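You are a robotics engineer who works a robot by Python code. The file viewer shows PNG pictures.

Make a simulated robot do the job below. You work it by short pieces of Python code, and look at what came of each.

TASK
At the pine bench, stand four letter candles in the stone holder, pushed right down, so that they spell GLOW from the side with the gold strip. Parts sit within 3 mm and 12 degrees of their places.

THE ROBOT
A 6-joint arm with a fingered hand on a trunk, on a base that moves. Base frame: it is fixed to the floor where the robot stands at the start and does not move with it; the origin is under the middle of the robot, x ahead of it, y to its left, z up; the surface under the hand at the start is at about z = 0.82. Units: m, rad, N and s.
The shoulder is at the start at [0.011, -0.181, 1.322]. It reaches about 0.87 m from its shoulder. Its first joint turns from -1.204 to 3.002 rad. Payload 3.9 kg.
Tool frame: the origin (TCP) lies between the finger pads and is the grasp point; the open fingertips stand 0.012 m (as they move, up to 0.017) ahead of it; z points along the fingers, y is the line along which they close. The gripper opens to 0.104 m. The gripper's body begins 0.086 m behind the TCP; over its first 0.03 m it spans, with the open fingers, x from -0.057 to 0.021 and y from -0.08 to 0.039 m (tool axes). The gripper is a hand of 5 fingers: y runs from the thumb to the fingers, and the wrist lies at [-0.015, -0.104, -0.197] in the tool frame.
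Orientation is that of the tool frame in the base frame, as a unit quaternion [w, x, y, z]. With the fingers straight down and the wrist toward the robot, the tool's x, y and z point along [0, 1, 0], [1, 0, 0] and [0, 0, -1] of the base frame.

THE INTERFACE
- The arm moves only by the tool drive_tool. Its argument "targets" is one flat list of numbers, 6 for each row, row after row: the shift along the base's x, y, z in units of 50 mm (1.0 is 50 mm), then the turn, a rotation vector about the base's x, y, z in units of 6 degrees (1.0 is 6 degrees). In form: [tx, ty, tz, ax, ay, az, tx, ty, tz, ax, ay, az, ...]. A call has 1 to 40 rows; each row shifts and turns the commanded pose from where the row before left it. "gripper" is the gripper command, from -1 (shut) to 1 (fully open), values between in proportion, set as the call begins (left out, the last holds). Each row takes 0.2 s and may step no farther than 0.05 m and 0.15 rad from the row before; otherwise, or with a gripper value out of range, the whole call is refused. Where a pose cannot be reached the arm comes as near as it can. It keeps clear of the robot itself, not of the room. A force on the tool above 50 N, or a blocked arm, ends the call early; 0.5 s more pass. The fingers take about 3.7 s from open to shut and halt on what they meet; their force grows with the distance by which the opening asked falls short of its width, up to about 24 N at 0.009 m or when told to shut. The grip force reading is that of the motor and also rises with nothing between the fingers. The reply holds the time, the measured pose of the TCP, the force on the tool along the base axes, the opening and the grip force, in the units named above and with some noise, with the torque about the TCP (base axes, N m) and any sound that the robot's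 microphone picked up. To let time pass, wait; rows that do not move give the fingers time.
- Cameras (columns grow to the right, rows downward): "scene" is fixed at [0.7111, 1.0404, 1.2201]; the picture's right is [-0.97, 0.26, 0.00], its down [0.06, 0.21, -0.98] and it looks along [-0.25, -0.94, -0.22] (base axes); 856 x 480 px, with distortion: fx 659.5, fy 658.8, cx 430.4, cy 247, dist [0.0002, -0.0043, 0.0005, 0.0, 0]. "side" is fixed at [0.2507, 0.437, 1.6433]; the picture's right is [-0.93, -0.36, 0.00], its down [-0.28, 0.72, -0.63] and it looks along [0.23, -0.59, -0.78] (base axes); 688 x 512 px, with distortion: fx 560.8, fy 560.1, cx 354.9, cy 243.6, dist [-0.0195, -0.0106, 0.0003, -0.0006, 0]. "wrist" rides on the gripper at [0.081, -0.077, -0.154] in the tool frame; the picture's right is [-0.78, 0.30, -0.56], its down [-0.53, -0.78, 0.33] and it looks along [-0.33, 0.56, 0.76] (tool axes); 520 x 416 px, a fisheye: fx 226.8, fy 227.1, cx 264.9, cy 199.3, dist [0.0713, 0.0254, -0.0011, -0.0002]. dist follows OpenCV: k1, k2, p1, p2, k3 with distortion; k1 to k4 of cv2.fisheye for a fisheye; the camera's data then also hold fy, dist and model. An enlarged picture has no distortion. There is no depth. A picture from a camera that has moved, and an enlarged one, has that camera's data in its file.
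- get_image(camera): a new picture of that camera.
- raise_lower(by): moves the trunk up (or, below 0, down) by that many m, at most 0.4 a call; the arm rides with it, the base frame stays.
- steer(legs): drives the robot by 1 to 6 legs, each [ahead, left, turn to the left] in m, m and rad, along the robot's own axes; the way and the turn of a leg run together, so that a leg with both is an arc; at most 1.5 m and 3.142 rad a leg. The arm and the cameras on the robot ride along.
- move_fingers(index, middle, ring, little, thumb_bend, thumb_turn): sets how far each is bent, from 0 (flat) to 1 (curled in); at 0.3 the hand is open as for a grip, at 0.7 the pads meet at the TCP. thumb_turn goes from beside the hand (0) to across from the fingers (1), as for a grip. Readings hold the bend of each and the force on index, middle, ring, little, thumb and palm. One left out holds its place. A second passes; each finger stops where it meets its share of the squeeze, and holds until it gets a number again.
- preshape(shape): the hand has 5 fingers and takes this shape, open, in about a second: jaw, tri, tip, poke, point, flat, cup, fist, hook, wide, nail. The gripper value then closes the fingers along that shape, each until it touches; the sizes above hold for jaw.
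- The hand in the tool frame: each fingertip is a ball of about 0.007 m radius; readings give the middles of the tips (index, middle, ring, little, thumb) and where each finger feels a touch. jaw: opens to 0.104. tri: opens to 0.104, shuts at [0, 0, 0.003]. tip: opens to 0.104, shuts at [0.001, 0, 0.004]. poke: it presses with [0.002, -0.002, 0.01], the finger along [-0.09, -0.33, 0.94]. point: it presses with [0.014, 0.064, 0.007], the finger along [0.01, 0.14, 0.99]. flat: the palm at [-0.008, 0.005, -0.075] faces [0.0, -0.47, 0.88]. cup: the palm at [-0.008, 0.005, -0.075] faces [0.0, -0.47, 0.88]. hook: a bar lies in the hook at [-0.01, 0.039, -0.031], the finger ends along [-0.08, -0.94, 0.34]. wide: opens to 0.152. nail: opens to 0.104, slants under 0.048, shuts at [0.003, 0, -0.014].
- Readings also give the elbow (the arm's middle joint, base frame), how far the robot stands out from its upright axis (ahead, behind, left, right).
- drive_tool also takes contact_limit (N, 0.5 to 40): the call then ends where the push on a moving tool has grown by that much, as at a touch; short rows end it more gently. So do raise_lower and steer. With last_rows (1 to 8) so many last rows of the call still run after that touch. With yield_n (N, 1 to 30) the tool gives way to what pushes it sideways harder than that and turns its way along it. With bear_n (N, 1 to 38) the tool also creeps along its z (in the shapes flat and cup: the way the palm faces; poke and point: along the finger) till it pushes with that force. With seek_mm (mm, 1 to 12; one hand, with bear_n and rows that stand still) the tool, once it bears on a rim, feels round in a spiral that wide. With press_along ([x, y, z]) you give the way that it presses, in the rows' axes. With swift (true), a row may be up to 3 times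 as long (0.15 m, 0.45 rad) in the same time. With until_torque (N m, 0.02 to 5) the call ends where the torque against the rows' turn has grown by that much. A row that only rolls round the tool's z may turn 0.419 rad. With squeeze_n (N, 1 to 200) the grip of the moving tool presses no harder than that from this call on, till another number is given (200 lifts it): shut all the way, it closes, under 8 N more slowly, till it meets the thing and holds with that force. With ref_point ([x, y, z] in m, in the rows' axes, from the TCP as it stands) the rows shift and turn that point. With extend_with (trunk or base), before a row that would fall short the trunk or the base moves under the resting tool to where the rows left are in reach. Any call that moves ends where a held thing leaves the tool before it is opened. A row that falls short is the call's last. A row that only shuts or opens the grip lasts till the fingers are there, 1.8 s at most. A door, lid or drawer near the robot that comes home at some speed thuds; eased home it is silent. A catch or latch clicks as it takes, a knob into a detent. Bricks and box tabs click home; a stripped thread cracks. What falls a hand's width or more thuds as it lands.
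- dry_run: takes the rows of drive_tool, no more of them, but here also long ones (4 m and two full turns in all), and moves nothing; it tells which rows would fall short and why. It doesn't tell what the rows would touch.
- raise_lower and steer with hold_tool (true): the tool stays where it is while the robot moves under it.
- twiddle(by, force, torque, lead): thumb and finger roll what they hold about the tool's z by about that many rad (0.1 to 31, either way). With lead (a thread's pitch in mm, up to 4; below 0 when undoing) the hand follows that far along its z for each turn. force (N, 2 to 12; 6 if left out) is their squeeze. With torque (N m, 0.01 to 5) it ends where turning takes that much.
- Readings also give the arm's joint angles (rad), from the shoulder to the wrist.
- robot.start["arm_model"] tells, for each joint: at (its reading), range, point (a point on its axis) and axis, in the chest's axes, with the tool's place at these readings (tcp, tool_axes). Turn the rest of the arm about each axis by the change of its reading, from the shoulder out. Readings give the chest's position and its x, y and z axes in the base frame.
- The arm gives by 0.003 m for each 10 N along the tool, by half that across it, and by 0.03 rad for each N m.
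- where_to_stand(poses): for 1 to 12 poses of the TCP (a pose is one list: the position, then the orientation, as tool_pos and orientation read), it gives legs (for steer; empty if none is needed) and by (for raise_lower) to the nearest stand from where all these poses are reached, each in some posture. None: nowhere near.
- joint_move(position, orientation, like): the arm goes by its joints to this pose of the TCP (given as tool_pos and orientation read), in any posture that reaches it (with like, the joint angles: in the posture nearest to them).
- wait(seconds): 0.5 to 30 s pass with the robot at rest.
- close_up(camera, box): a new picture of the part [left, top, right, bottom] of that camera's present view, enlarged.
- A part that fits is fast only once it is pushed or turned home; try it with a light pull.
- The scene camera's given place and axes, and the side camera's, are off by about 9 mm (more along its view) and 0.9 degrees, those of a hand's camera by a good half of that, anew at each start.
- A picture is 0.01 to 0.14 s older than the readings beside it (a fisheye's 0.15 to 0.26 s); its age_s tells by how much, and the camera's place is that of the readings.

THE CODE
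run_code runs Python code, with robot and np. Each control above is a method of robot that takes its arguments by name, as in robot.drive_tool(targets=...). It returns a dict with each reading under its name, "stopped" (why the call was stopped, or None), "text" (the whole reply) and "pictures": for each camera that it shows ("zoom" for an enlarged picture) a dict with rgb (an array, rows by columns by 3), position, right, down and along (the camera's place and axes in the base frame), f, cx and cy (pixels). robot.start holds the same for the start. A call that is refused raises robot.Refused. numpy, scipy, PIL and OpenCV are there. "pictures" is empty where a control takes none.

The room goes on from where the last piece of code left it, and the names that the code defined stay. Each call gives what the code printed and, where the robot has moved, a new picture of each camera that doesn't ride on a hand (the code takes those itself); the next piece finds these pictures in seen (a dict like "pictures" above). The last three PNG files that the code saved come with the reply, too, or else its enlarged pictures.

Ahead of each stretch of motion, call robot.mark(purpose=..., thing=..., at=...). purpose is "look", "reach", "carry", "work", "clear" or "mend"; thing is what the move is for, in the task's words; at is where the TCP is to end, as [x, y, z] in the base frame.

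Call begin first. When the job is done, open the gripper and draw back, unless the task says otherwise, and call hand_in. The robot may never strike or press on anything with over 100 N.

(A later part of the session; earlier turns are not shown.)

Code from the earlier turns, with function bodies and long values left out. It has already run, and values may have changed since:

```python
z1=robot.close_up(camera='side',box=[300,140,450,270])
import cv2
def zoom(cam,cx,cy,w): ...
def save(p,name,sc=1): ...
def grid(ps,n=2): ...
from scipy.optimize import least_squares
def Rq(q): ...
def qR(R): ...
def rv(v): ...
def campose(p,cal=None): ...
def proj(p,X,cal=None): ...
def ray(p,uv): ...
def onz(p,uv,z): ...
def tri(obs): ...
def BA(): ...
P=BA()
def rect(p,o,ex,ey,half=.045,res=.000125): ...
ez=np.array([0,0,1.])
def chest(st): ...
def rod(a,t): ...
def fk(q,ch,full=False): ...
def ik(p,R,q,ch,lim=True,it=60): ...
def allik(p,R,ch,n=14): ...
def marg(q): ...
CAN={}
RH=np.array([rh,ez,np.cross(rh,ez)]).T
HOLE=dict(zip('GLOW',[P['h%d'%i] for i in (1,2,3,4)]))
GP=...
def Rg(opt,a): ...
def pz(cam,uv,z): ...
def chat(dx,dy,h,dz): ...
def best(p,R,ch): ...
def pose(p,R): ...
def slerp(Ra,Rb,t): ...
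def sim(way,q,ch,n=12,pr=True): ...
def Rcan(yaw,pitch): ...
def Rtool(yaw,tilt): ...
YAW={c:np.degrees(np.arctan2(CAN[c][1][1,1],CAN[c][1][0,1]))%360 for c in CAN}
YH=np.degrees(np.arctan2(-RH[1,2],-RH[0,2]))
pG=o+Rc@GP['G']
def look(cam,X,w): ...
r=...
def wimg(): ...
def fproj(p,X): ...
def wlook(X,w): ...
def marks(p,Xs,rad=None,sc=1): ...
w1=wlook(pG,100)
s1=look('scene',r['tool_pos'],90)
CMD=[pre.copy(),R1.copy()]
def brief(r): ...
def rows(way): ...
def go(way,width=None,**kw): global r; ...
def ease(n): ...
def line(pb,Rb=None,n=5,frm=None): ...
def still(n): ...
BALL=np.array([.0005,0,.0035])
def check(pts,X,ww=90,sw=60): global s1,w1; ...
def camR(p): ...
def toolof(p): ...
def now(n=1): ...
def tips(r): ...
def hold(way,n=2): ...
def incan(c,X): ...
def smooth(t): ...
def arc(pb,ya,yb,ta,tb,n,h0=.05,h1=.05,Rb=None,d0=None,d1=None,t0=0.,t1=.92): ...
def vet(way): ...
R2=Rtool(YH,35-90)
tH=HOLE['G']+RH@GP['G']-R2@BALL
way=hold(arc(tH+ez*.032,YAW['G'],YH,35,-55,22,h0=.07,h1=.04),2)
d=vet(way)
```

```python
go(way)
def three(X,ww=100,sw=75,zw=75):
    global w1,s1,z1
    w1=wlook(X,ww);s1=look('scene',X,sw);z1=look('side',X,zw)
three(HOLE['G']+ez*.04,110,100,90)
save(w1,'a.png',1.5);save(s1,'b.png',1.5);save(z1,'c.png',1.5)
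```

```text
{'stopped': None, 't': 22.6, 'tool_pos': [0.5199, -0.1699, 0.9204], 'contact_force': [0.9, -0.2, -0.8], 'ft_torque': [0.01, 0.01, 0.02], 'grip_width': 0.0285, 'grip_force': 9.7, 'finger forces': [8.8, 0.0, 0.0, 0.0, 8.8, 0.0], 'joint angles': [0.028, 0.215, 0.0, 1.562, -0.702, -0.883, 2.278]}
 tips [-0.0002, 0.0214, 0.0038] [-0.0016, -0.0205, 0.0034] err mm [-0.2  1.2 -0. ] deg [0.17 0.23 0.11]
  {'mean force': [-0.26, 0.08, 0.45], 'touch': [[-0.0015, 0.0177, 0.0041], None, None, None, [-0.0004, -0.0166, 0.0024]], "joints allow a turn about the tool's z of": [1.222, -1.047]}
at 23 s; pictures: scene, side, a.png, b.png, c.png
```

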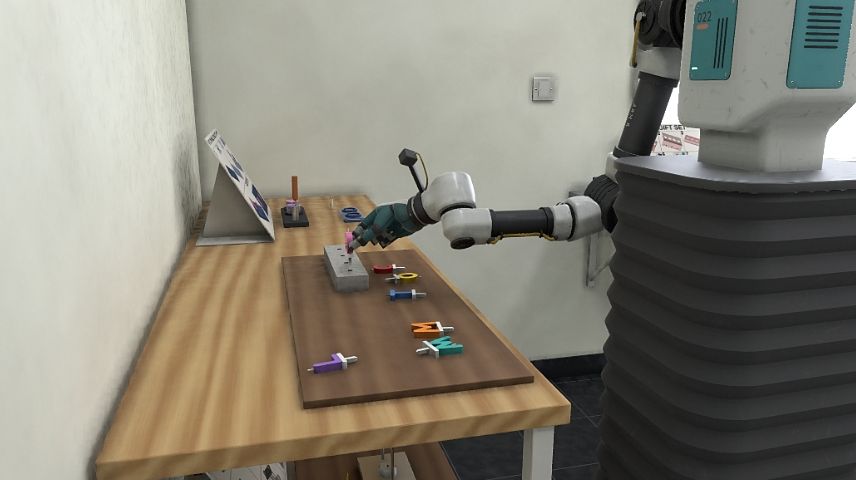

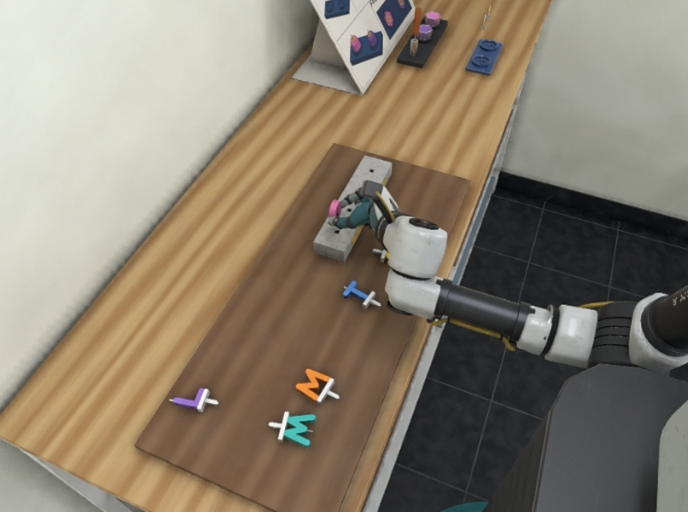

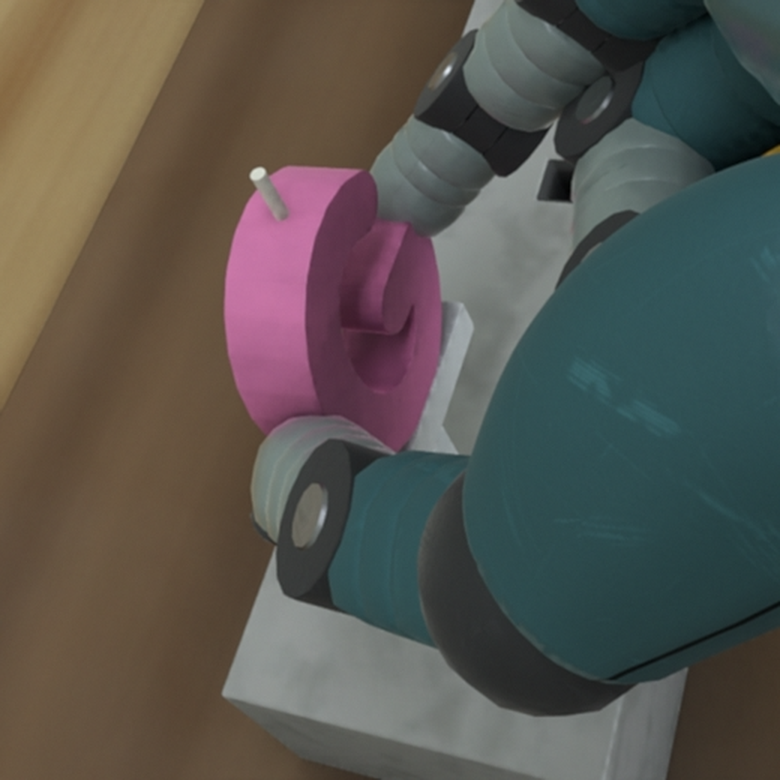

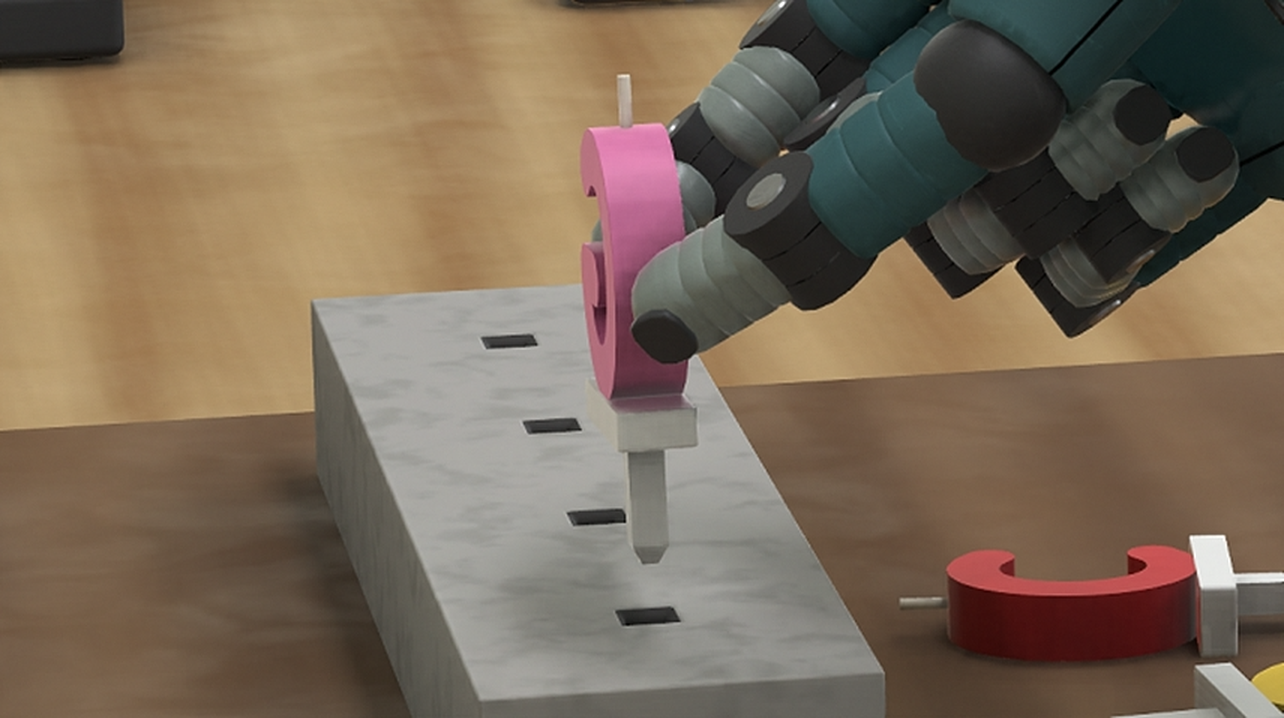

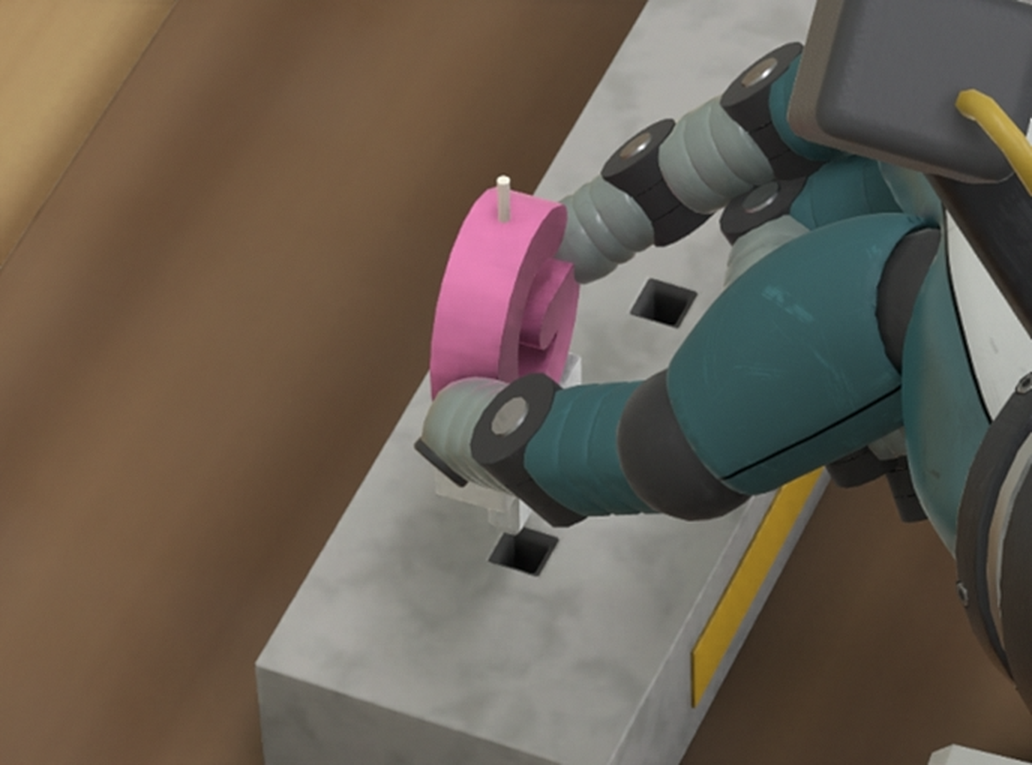

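```python
def fitpose(obs,o0,Rc0,sc=1.5):
    def res(x):
        R=rv(x[3:])@Rc0
        return np.concatenate([proj(p,o0+x[:3]+R@(np.array(m)*.001))-((np.array(uv)+.5)/sc-.5) for p,m,uv in obs])
    o=least_squares(res,np.zeros(6),x_scale=[.001]*3+[.03]*3,loss='soft_l1')
    print('res',np.round(o.fun,1));print('off mm',o.x[:3]*1000,'rot deg',np.degrees(o.x[3:]))
    return o0+o.x[:3],rv(o.x[3:])@Rc0
WICK={'G':(0,53.7),'L':(-10,53.7),'O':(0,53.7),'W':(0,45.8)}
def model(c):
    E=[];hw=21 if c=='W' else 16
    def box(a,b,u0,u1,a1=None):
        a1=a if a1 is None else a1;b1=b*a1/a;sg=[(-1,-1),(1,-1),(1,1),(-1,1)]
        for i in range(4):
            s0,s1_=sg[i],sg[(i+1)%4]
            E.append([(a*s0[0],u0,b*s0[1]),(a*s1_[0],u0,b*s1_[1])]);E.append([(a1*s0[0],u1,b1*s0[1]),(a1*s1_[0],u1,b1*s1_[1])]);E.append([(a*s0[0],u0,b*s0[1]),(a1*s0[0],u1,b1*s0[1])])
    box(hw,6,0,6);box(2.75,2.75,0,-17);box(2.75,2.75,-17,-20,1.3)
    E.append([(WICK[c][0],WICK[c][1]-8,0),(WICK[c][0],WICK[c][1],0)])
    return np.array(E)*.001
def wire(p,c,o,R,sc=1.5):
    im=cv2.resize(p['rgb'],None,fx=sc,fy=sc,interpolation=cv2.INTER_CUBIC)
    for e in model(c):
        uv=np.round(((proj(p,o+e@R.T)+.5)*sc-.5)*16).astype(int);cv2.line(im,tuple(map(int,uv[0])),tuple(map(int,uv[1])),(255,0,0),1,cv2.LINE_AA,4)
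    return im
oc,Rc=fitpose([(s1,(0,53.7,0),(624,76)),(s1,(0,-20,0),(650.5,561.5)),(s1,(-16,6,-6),(616,412)),(s1,(-16,6,6),(696,407)),(s1,(-16,0,-6),(618,451)),(s1,(-16,0,6),(697,446)),(s1,(16,6,-6),(585,378)),
 (z1,(0,53.7,0),(503,180)),(z1,(0,-20,0),(512,529)),(z1,(-16,0,-6),(436,495)),(z1,(16,6,6),(581,357))],HOLE['G'],RH)
save(wire(w1,'G',oc,Rc),'a.png');save(wire(s1,'G',oc,Rc),'b.png');save(wire(z1,'G',oc,Rc),'c.png')
```

```text
res [-0.7 -0.9 -0.3  0.6 -0.1  0.6  0.6 -0.4  0.1  1.4  1.4  0.3  0.2 -0.8  0.3 -0.3 -1.   0.4 -2.4 -0.   1.6 -1.5]
off mm [ 0.5526  2.5616 29.5768] rot deg [4.4736 0.8644 0.8371]
at 23 s; pictures: a.png, b.png, c.png
```

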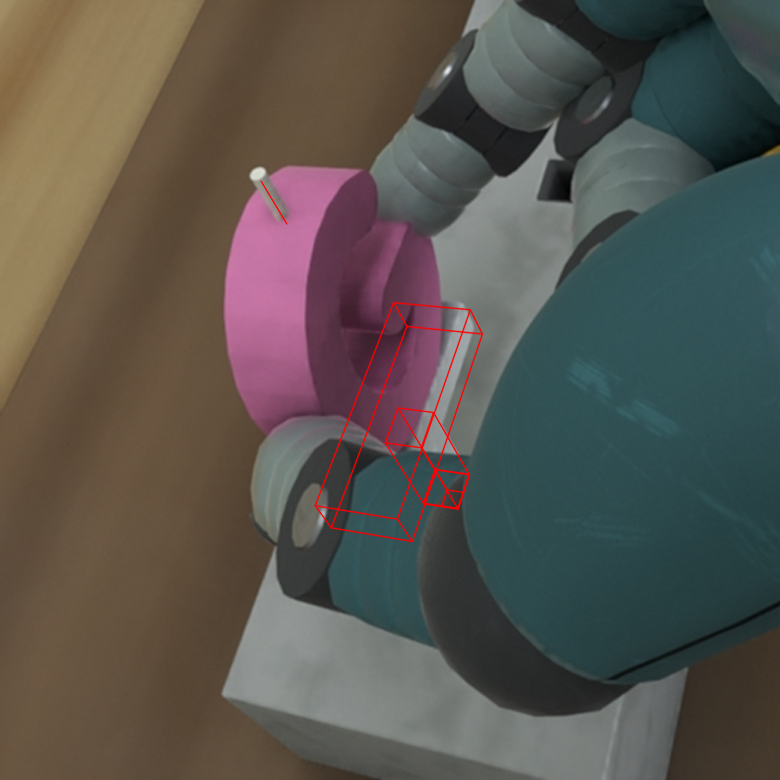

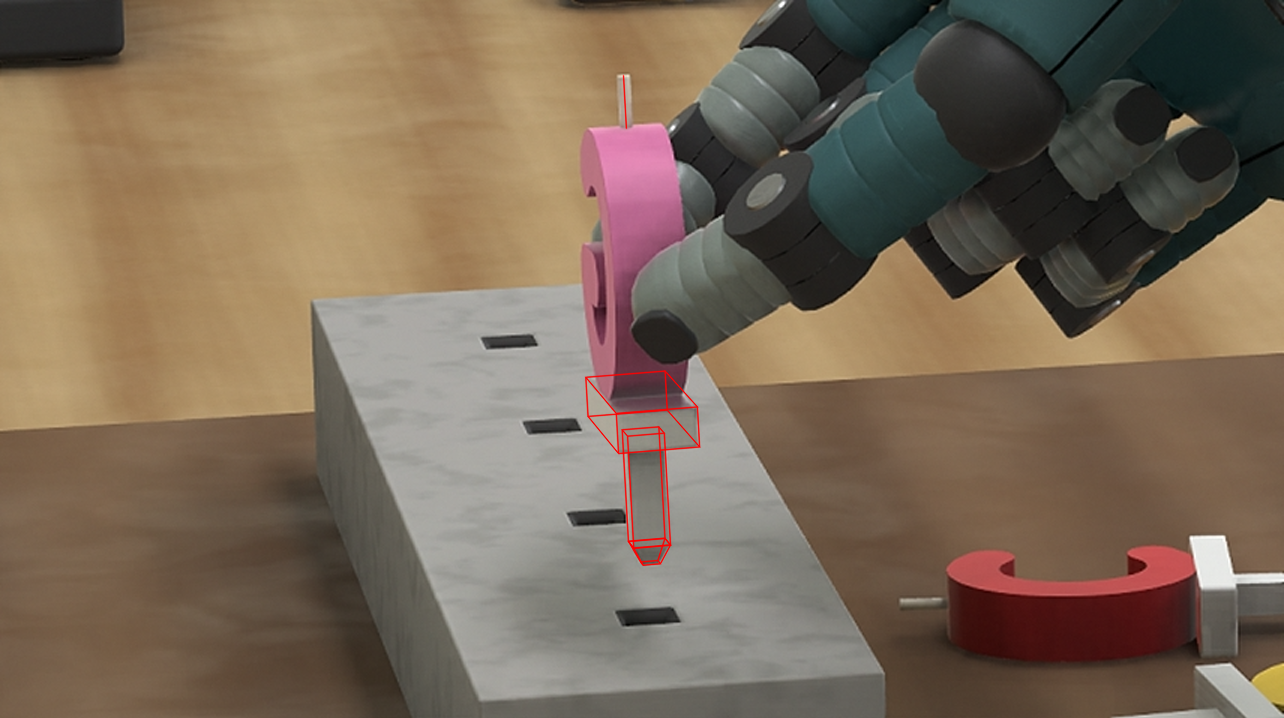

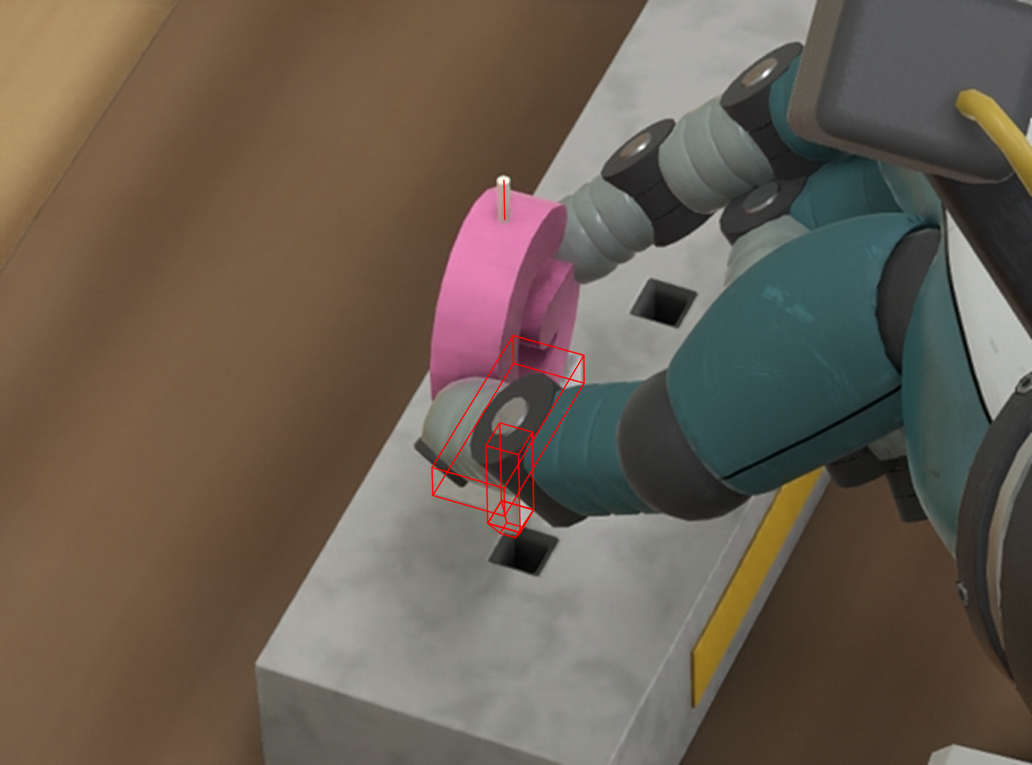

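```python
def aim(c,oc,Rc,h):
    D=RH@Rc.T
    return HOLE[c]+ez*h+D@(CMD[0]-oc),D@CMD[1]
pt,Rt=aim('G',oc,Rc,.0205)
go(hold(line(pt,Rt,n=5),2))
def show(c,h,o=None,R=None):
    three(HOLE[c]+ez*(h+.017),110,90,70)
    o=HOLE[c]+ez*h if o is None else o;R=RH if R is None else R
    save(wire(s1,c,o,R),'b.png');save(wire(z1,c,o,R),'c.png')
show('G',.0205)
```

```text
{'stopped': None, 't': 24.2, 'tool_pos': [0.52, -0.1699, 0.9123], 'contact_force': [0.6, 0.4, 0.0], 'ft_torque': [0.01, 0.01, 0.0], 'grip_width': 0.0286, 'grip_force': 9.8, 'finger forces': [8.7, 0.0, 0.1, 0.1, 8.6, 0.0], 'joint angles': [0.024, 0.192, 0.0, 1.484, -0.88, -0.834, 2.388]}
 tips [-0.0002, 0.0214, 0.0038] [-0.0002, -0.0213, 0.0029] err mm [0.9 1.7 0.9] deg [-0.06  0.07  0.05]
  {'mean force': [-0.12, -0.01, -0.34], 'touch': [[-0.0004, 0.0178, 0.0038], None, None, None, [-0.0003, -0.0158, 0.0018]], "joints allow a turn about the tool's z of": [1.222, -1.047]}
at 24 s; pictures: scene, side, b.png, c.png
```

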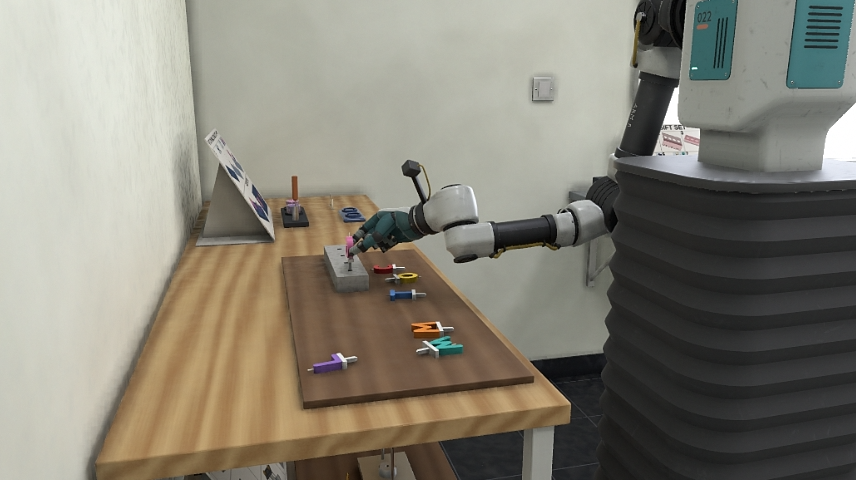

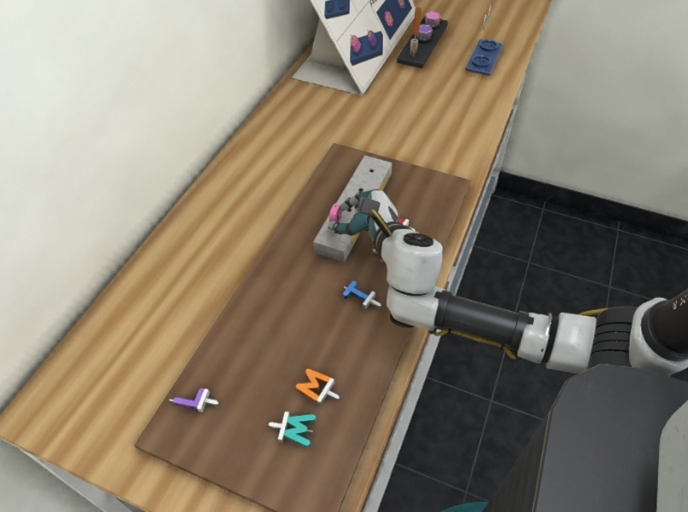

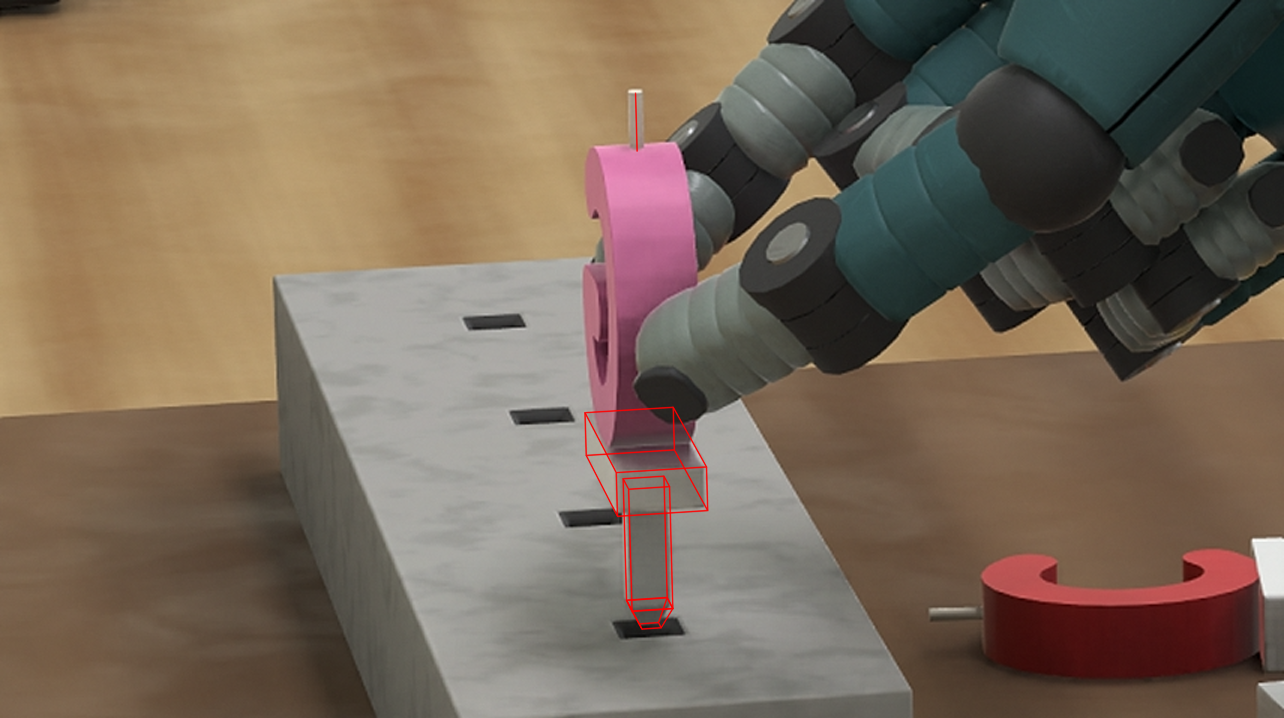

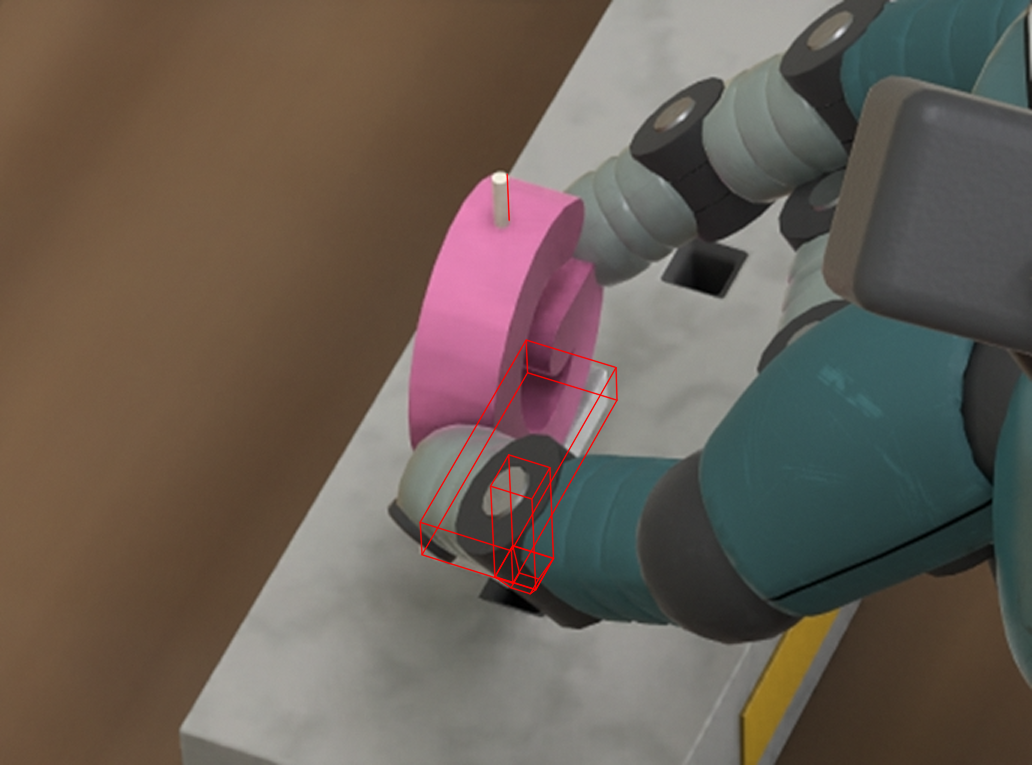

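```python
p_=CMD[0]+np.array([-.0002,-.0009,0]);R_=CMD[1].copy()
robot.mark(purpose='work',thing='letter candle G',at=(p_-ez*.0205).tolist())
way=[(p_-ez*d,R_) for d in np.linspace(.002,.022,8)]
go(hold(way,2),contact_limit=8)
show('G',0)
```

```text
{'stopped': None, 't': 26.4, 'tool_pos': [0.5199, -0.1733, 0.8902], 'contact_force': [0.6, 3.3, 3.1], 'ft_torque': [0.04, -0.03, 0.03], 'grip_width': 0.0286, 'grip_force': 10.2, 'finger forces': [8.4, 0.0, 0.0, 0.0, 10.1, 0.0], 'joint angles': [0.026, 0.197, 0.0, 1.4, -0.934, -0.782, 2.477]}
 tips [-0.0002, 0.0197, 0.0038] [-0.0004, -0.0217, 0.0026] err mm [ 1.  -0.8  0.8] deg [ 0.03 -0.09  0.11]
  {'mean force': [-0.05, 2.32, 1.42], 'touch': [[-0.0008, 0.0158, 0.0039], None, None, None, [-0.0001, -0.0172, 0.0029]], "joints allow a turn about the tool's z of": [1.222, -0.873]}
at 26 s; pictures: scene, side, b.png, c.png
```

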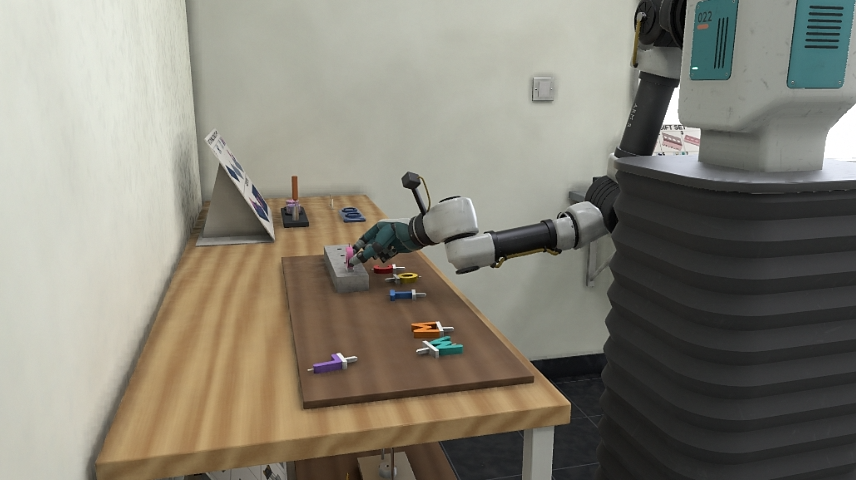

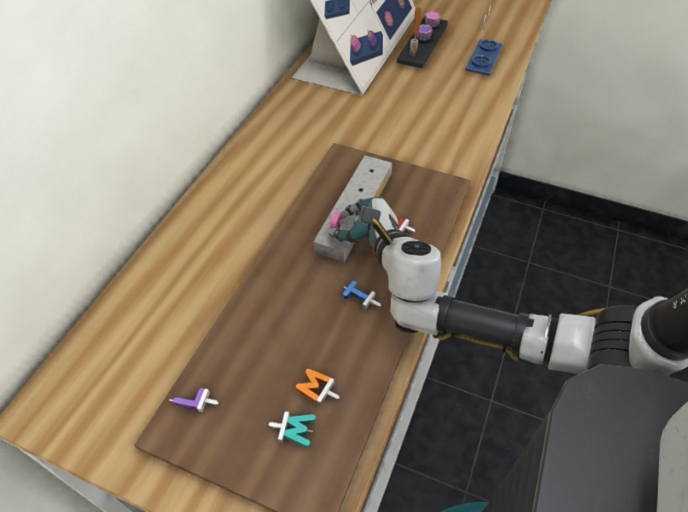

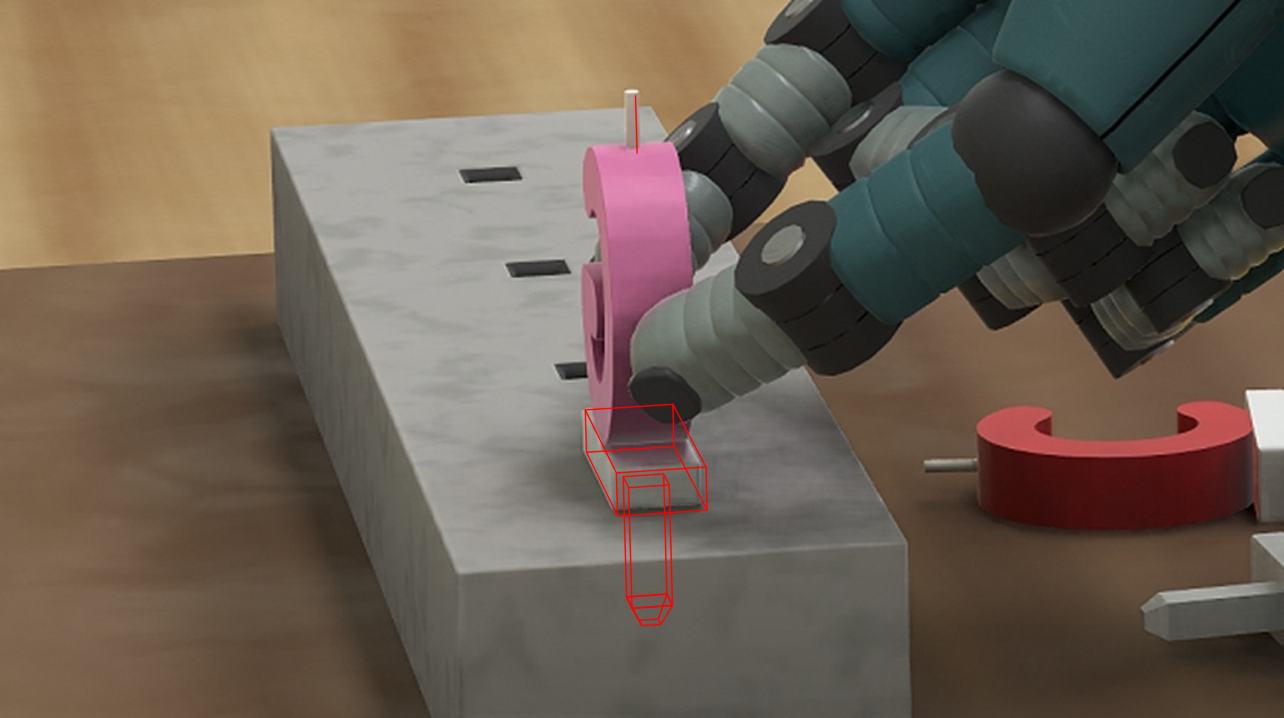

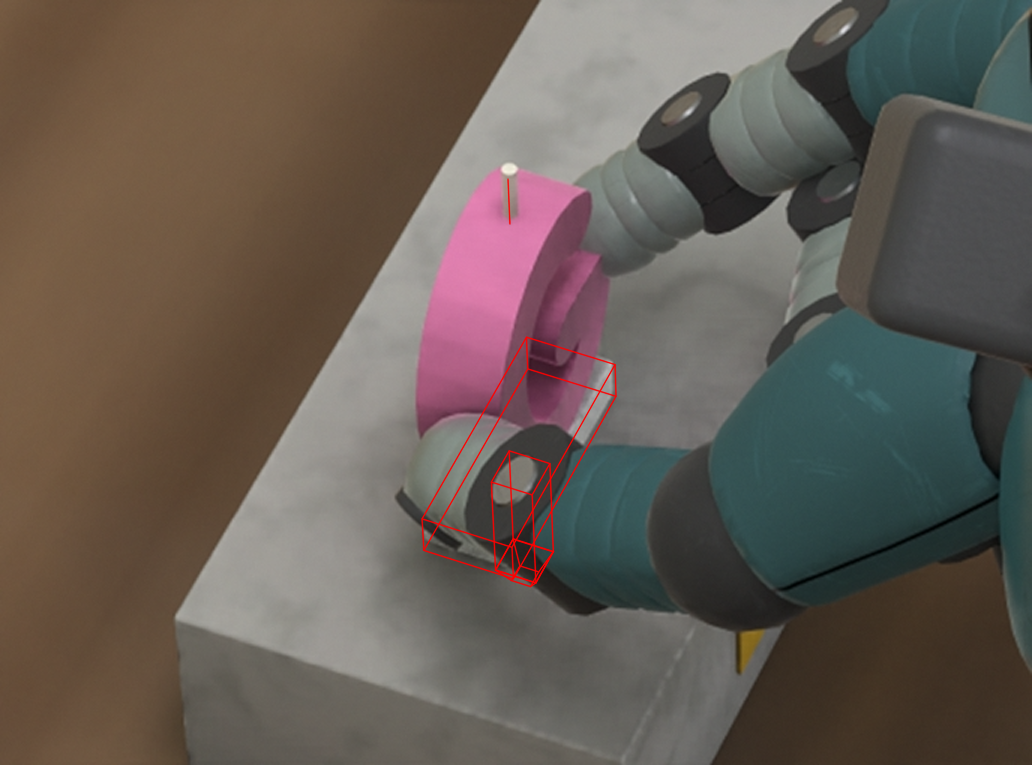

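```python
go(hold(line(CMD[0]+np.array([-.0003,.0008,-.003]),n=3),2),contact_limit=7)
show('G',0);s2=look('scene',HOLE['G']+ez*.003,35);save(s2,'a.png')
```

```text
{'stopped': None, 't': 27.6, 'tool_pos': [0.5191, -0.1731, 0.8904], 'contact_force': [0.6, -0.8, 6.3], 'ft_torque': [-0.01, 0.0, 0.02], 'grip_width': 0.0286, 'grip_force': 10.3, 'finger forces': [10.0, 0.0, 0.1, 0.0, 8.7, 0.0], 'joint angles': [0.024, 0.197, 0.0, 1.395, -0.946, -0.777, 2.489]}
 tips [0.0003, 0.0223, 0.0042] [-0.0004, -0.0217, 0.0026] err mm [ 0.5 -1.4  4. ] deg [-0.17 -0.24  0.01]
  {'mean force': [0.41, -0.11, 5.91], 'touch': [[-0.001, 0.0159, 0.0042], None, None, None, [0.0011, -0.0168, 0.0025]], "joints allow a turn about the tool's z of": [1.222, -0.873]}
at 28 s; pictures: scene, side, b.png, c.png, a.png
```

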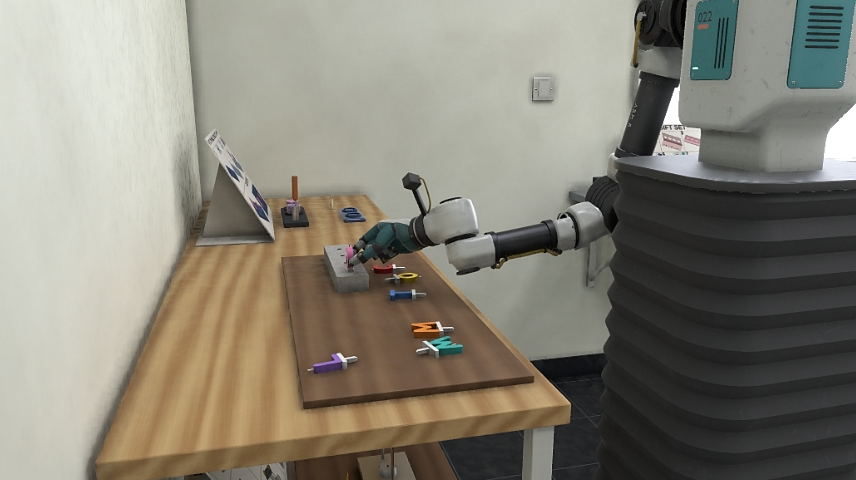

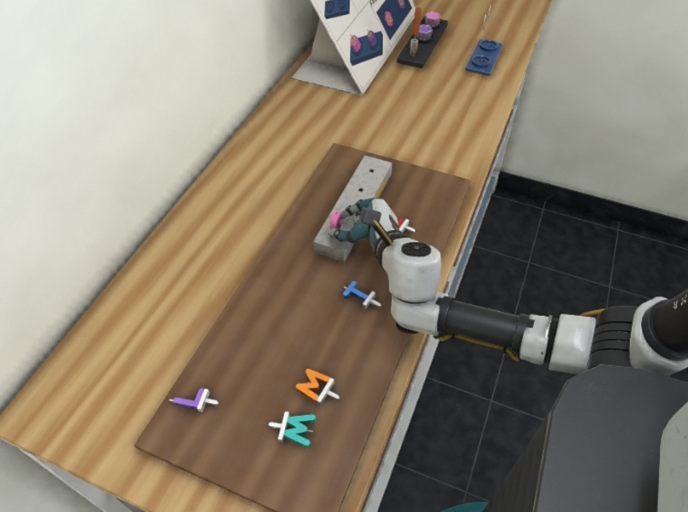

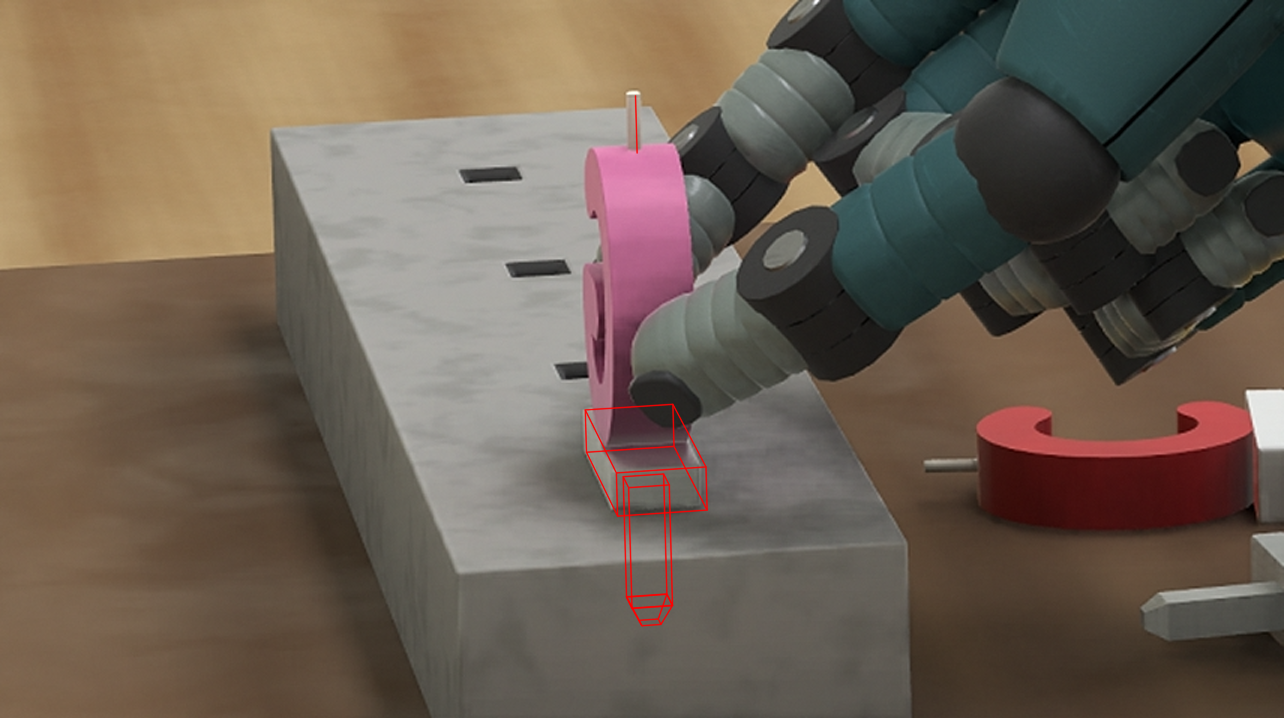

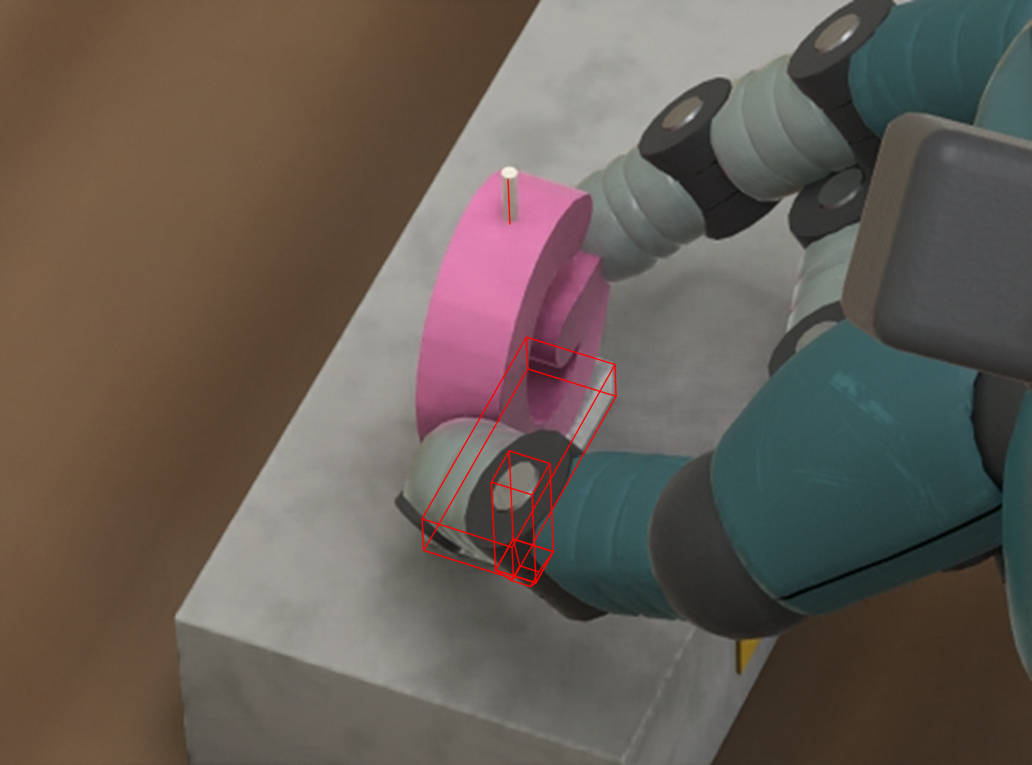

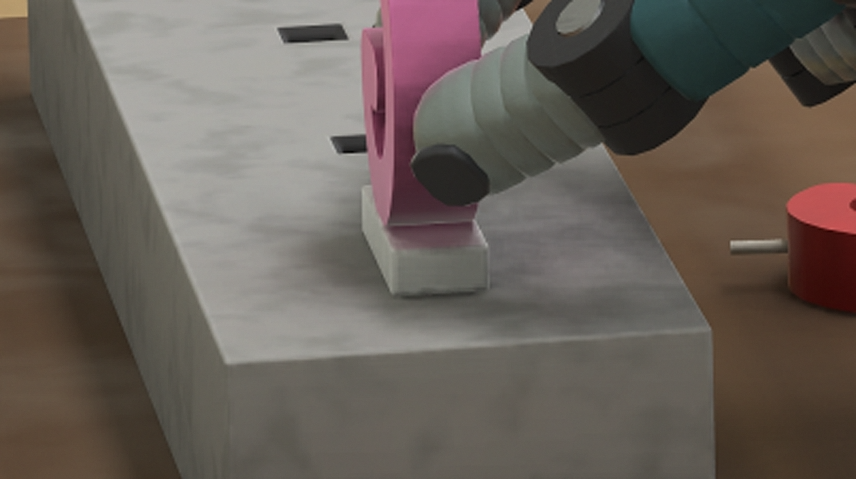

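```python
def release(c,width,n=4,back=.045):
    R_=CMD[1].copy();p_=CMD[0]+ez*.0035;pb=p_-R_[:,2]*back
    robot.mark(purpose='clear',thing='letter candle '+c,at=pb.tolist())
    go([(p_,R_)]*n+line(pb,n=5,frm=(p_,R_)),width=width)
release('G',.048)
HP=np.array([[.081,-.077,-.154,.025],[-.015,-.104,-.197,.07],[-.05,.03,-.07,.012],[-.05,.03,-.035,.01],[-.01,.03,-.025,.01],[-.045,-.04,-.12,.015],[0,.031,.004,.007],[0,-.032,.003,.008],[0,.05,-.03,.01],[0,-.045,-.03,.012]])
def clear(way,placed):
    m=1;lo=1
    for p,R in way:
        X=p+HP[:,:3]@R.T;lo=min(lo,(X[:,2]-HP[:,3])[[0,1,2,3,4,5]].min())
        for c in placed:
            Y=np.abs((X-HOLE[c]-ez*.027)@RH)-[.02,.027,.006];m=min(m,(np.linalg.norm(np.maximum(Y,0),axis=1)-HP[:,3]).min())
    print('clear of candles',round(m,3),'lowest body',round(lo,3))
GP['O']=np.array([0,.026,.001]);o,Rc=CAN['O'];pO=o+Rc@GP['O'];R1=Rtool(YAW['O'],35);tO=pO-R1@BALL
way=arc(tO+ez*.022,YH,YAW['O'],-55,35,35,h1=.09,d0=np.array([-.05,0,.05]),t1=.95);vet(way);clear(way,'G')
q=sim([tuple(CMD)]+way,np.array(r['joint angles']),chest(r),n=1,pr=False);print(q)
show('G',0)
```

```text
{'stopped': None, 't': 30.0, 'tool_pos': [0.48, -0.1697, 0.9175], 'contact_force': [0.0, 0.9, -0.6], 'ft_torque': [0.03, 0.02, 0.02], 'grip_width': 0.0488, 'grip_force': 0.2, 'finger forces': [0.0, 0.0, 0.0, 0.0, 0.0, 0.1], 'joint angles': [-0.098, 0.213, 0.0, 1.625, -0.857, -0.866, 2.386]}
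 tips [-0.0001, 0.0315, 0.0042] [-0.0004, -0.0333, 0.0027] err mm [-1.4 -1.3  2.5] deg [-0.06  0.07  0.05]
  {"joints allow a turn about the tool's z of": [1.222, -1.047]}
max step 0.005580173569496684 0.1335062624211868 every row is in reach
fingertips at the last pose, as now bent (base frame): [[0.409, -0.145, 0.863], [0.389, -0.18, 0.911], [0.398, -0.184, 0.926], [0.404, -0.184, 0.938], [0.413, -0.209, 0.864]]
clear of candles 0.03 lowest body 0.882
[-0.0994  0.9573  0.      1.5609  1.7645 -1.0653 -2.1098]
at 30 s; pictures: scene, side, b.png, c.png
```

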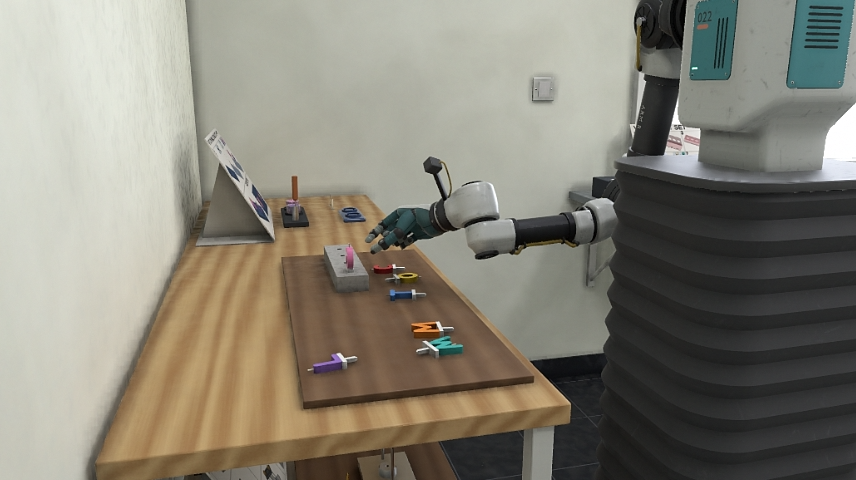

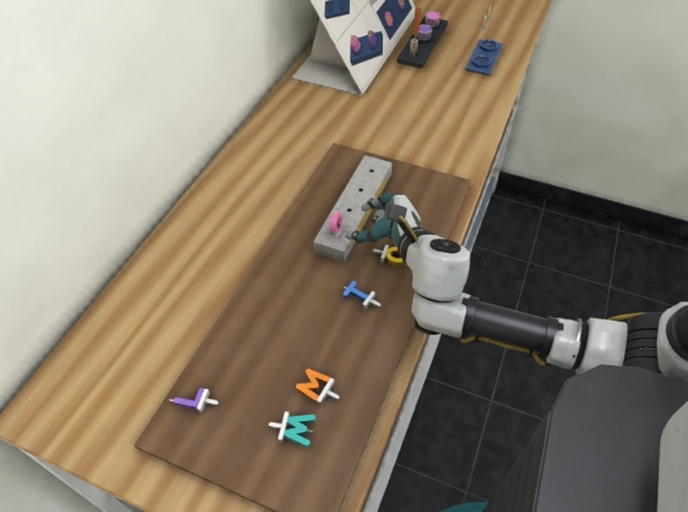

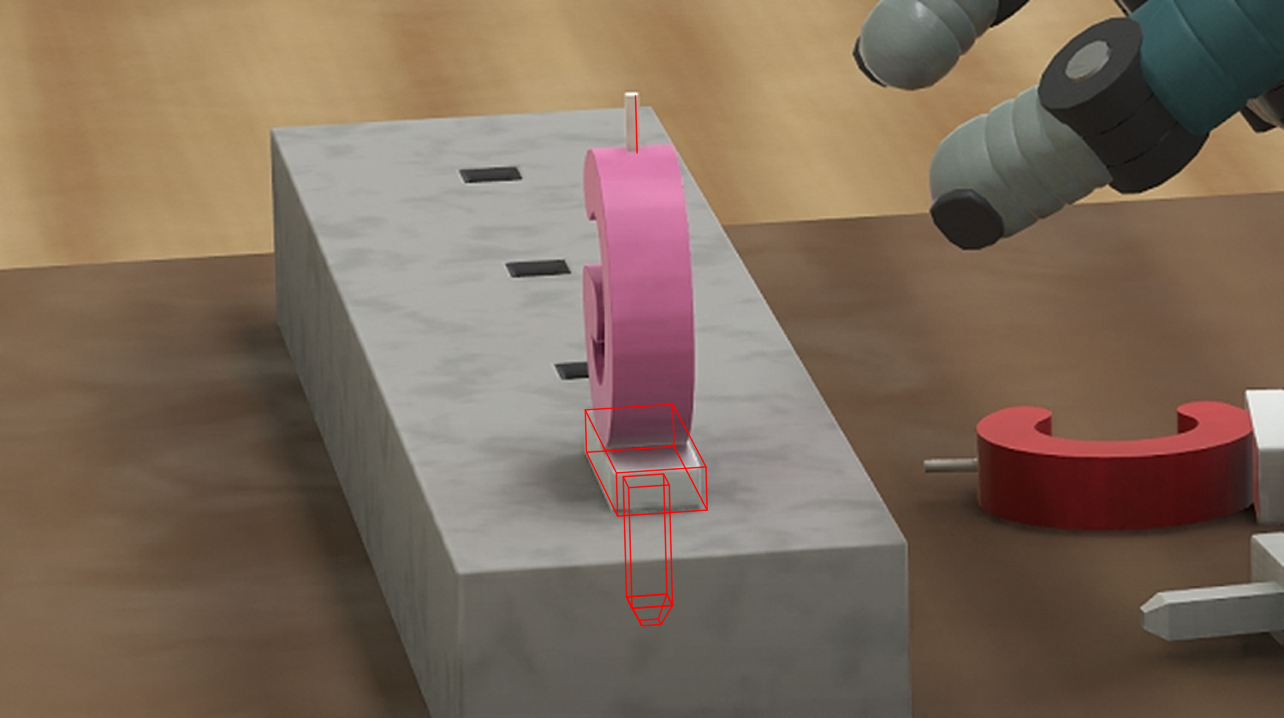

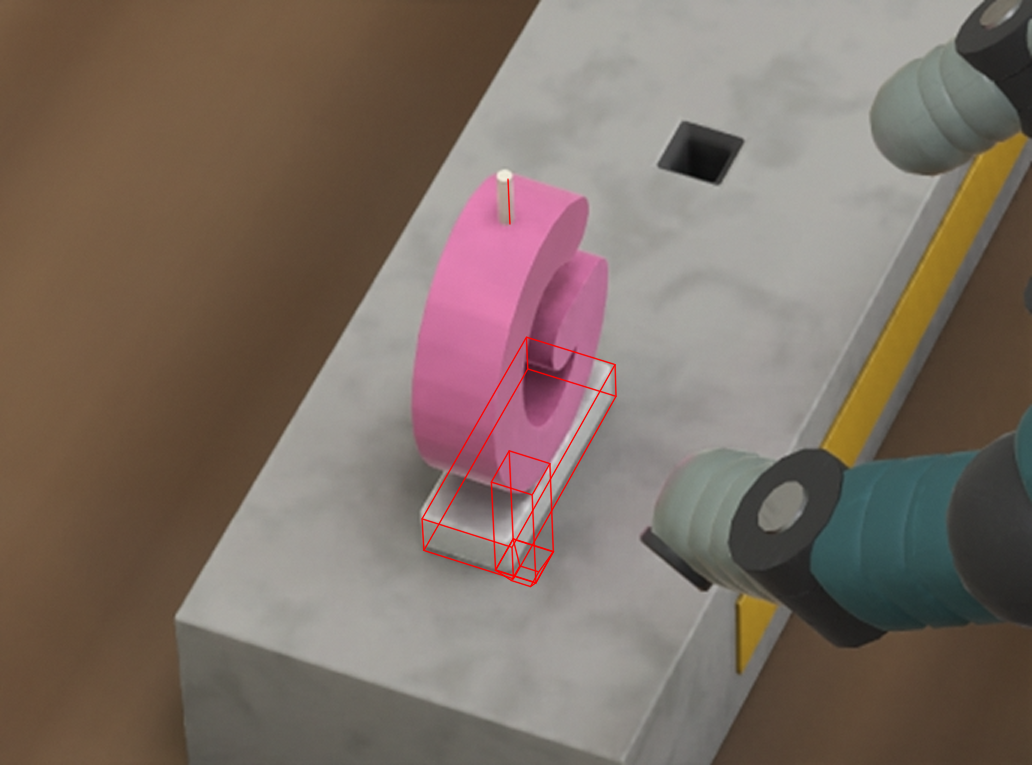

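```python
robot.mark(purpose='reach',thing='letter candle O',at=tO.tolist())
go(hold(way,2))
def check3(pts,X):
    three(X,100,70,80);pts=list(tips(r))+pts
    save(marks(w1,pts,.007,1.5),'a.png');save(marks(s1,pts,.007),'b.png');save(marks(z1,pts,.007),'c.png')
check3([P['Ow'],P['Op']],pO+ez*.012)
```

```text
{'stopped': None, 't': 37.4, 'tool_pos': [0.4088, -0.1763, 0.867], 'contact_force': [0.2, 0.0, -0.8], 'ft_torque': [-0.01, 0.0, -0.01], 'grip_width': 0.0488, 'grip_force': 0.1, 'finger forces': [0.0, 0.0, 0.1, 0.0, 0.0, 0.0], 'joint angles': [-0.115, 0.97, 0.0, 1.588, 1.765, -1.052, -2.089]}
 tips [-0.0001, 0.0315, 0.0042] [-0.0004, -0.0333, 0.0027] err mm [ 0.1 -0.7  0.8] deg [0.05 0.2  0.06]
  {'mean force': [0.39, 0.26, 0.04], "joints allow a turn about the tool's z of": [1.222, -1.396]}
at 37 s; pictures: scene, side, a.png, b.png, c.png
```

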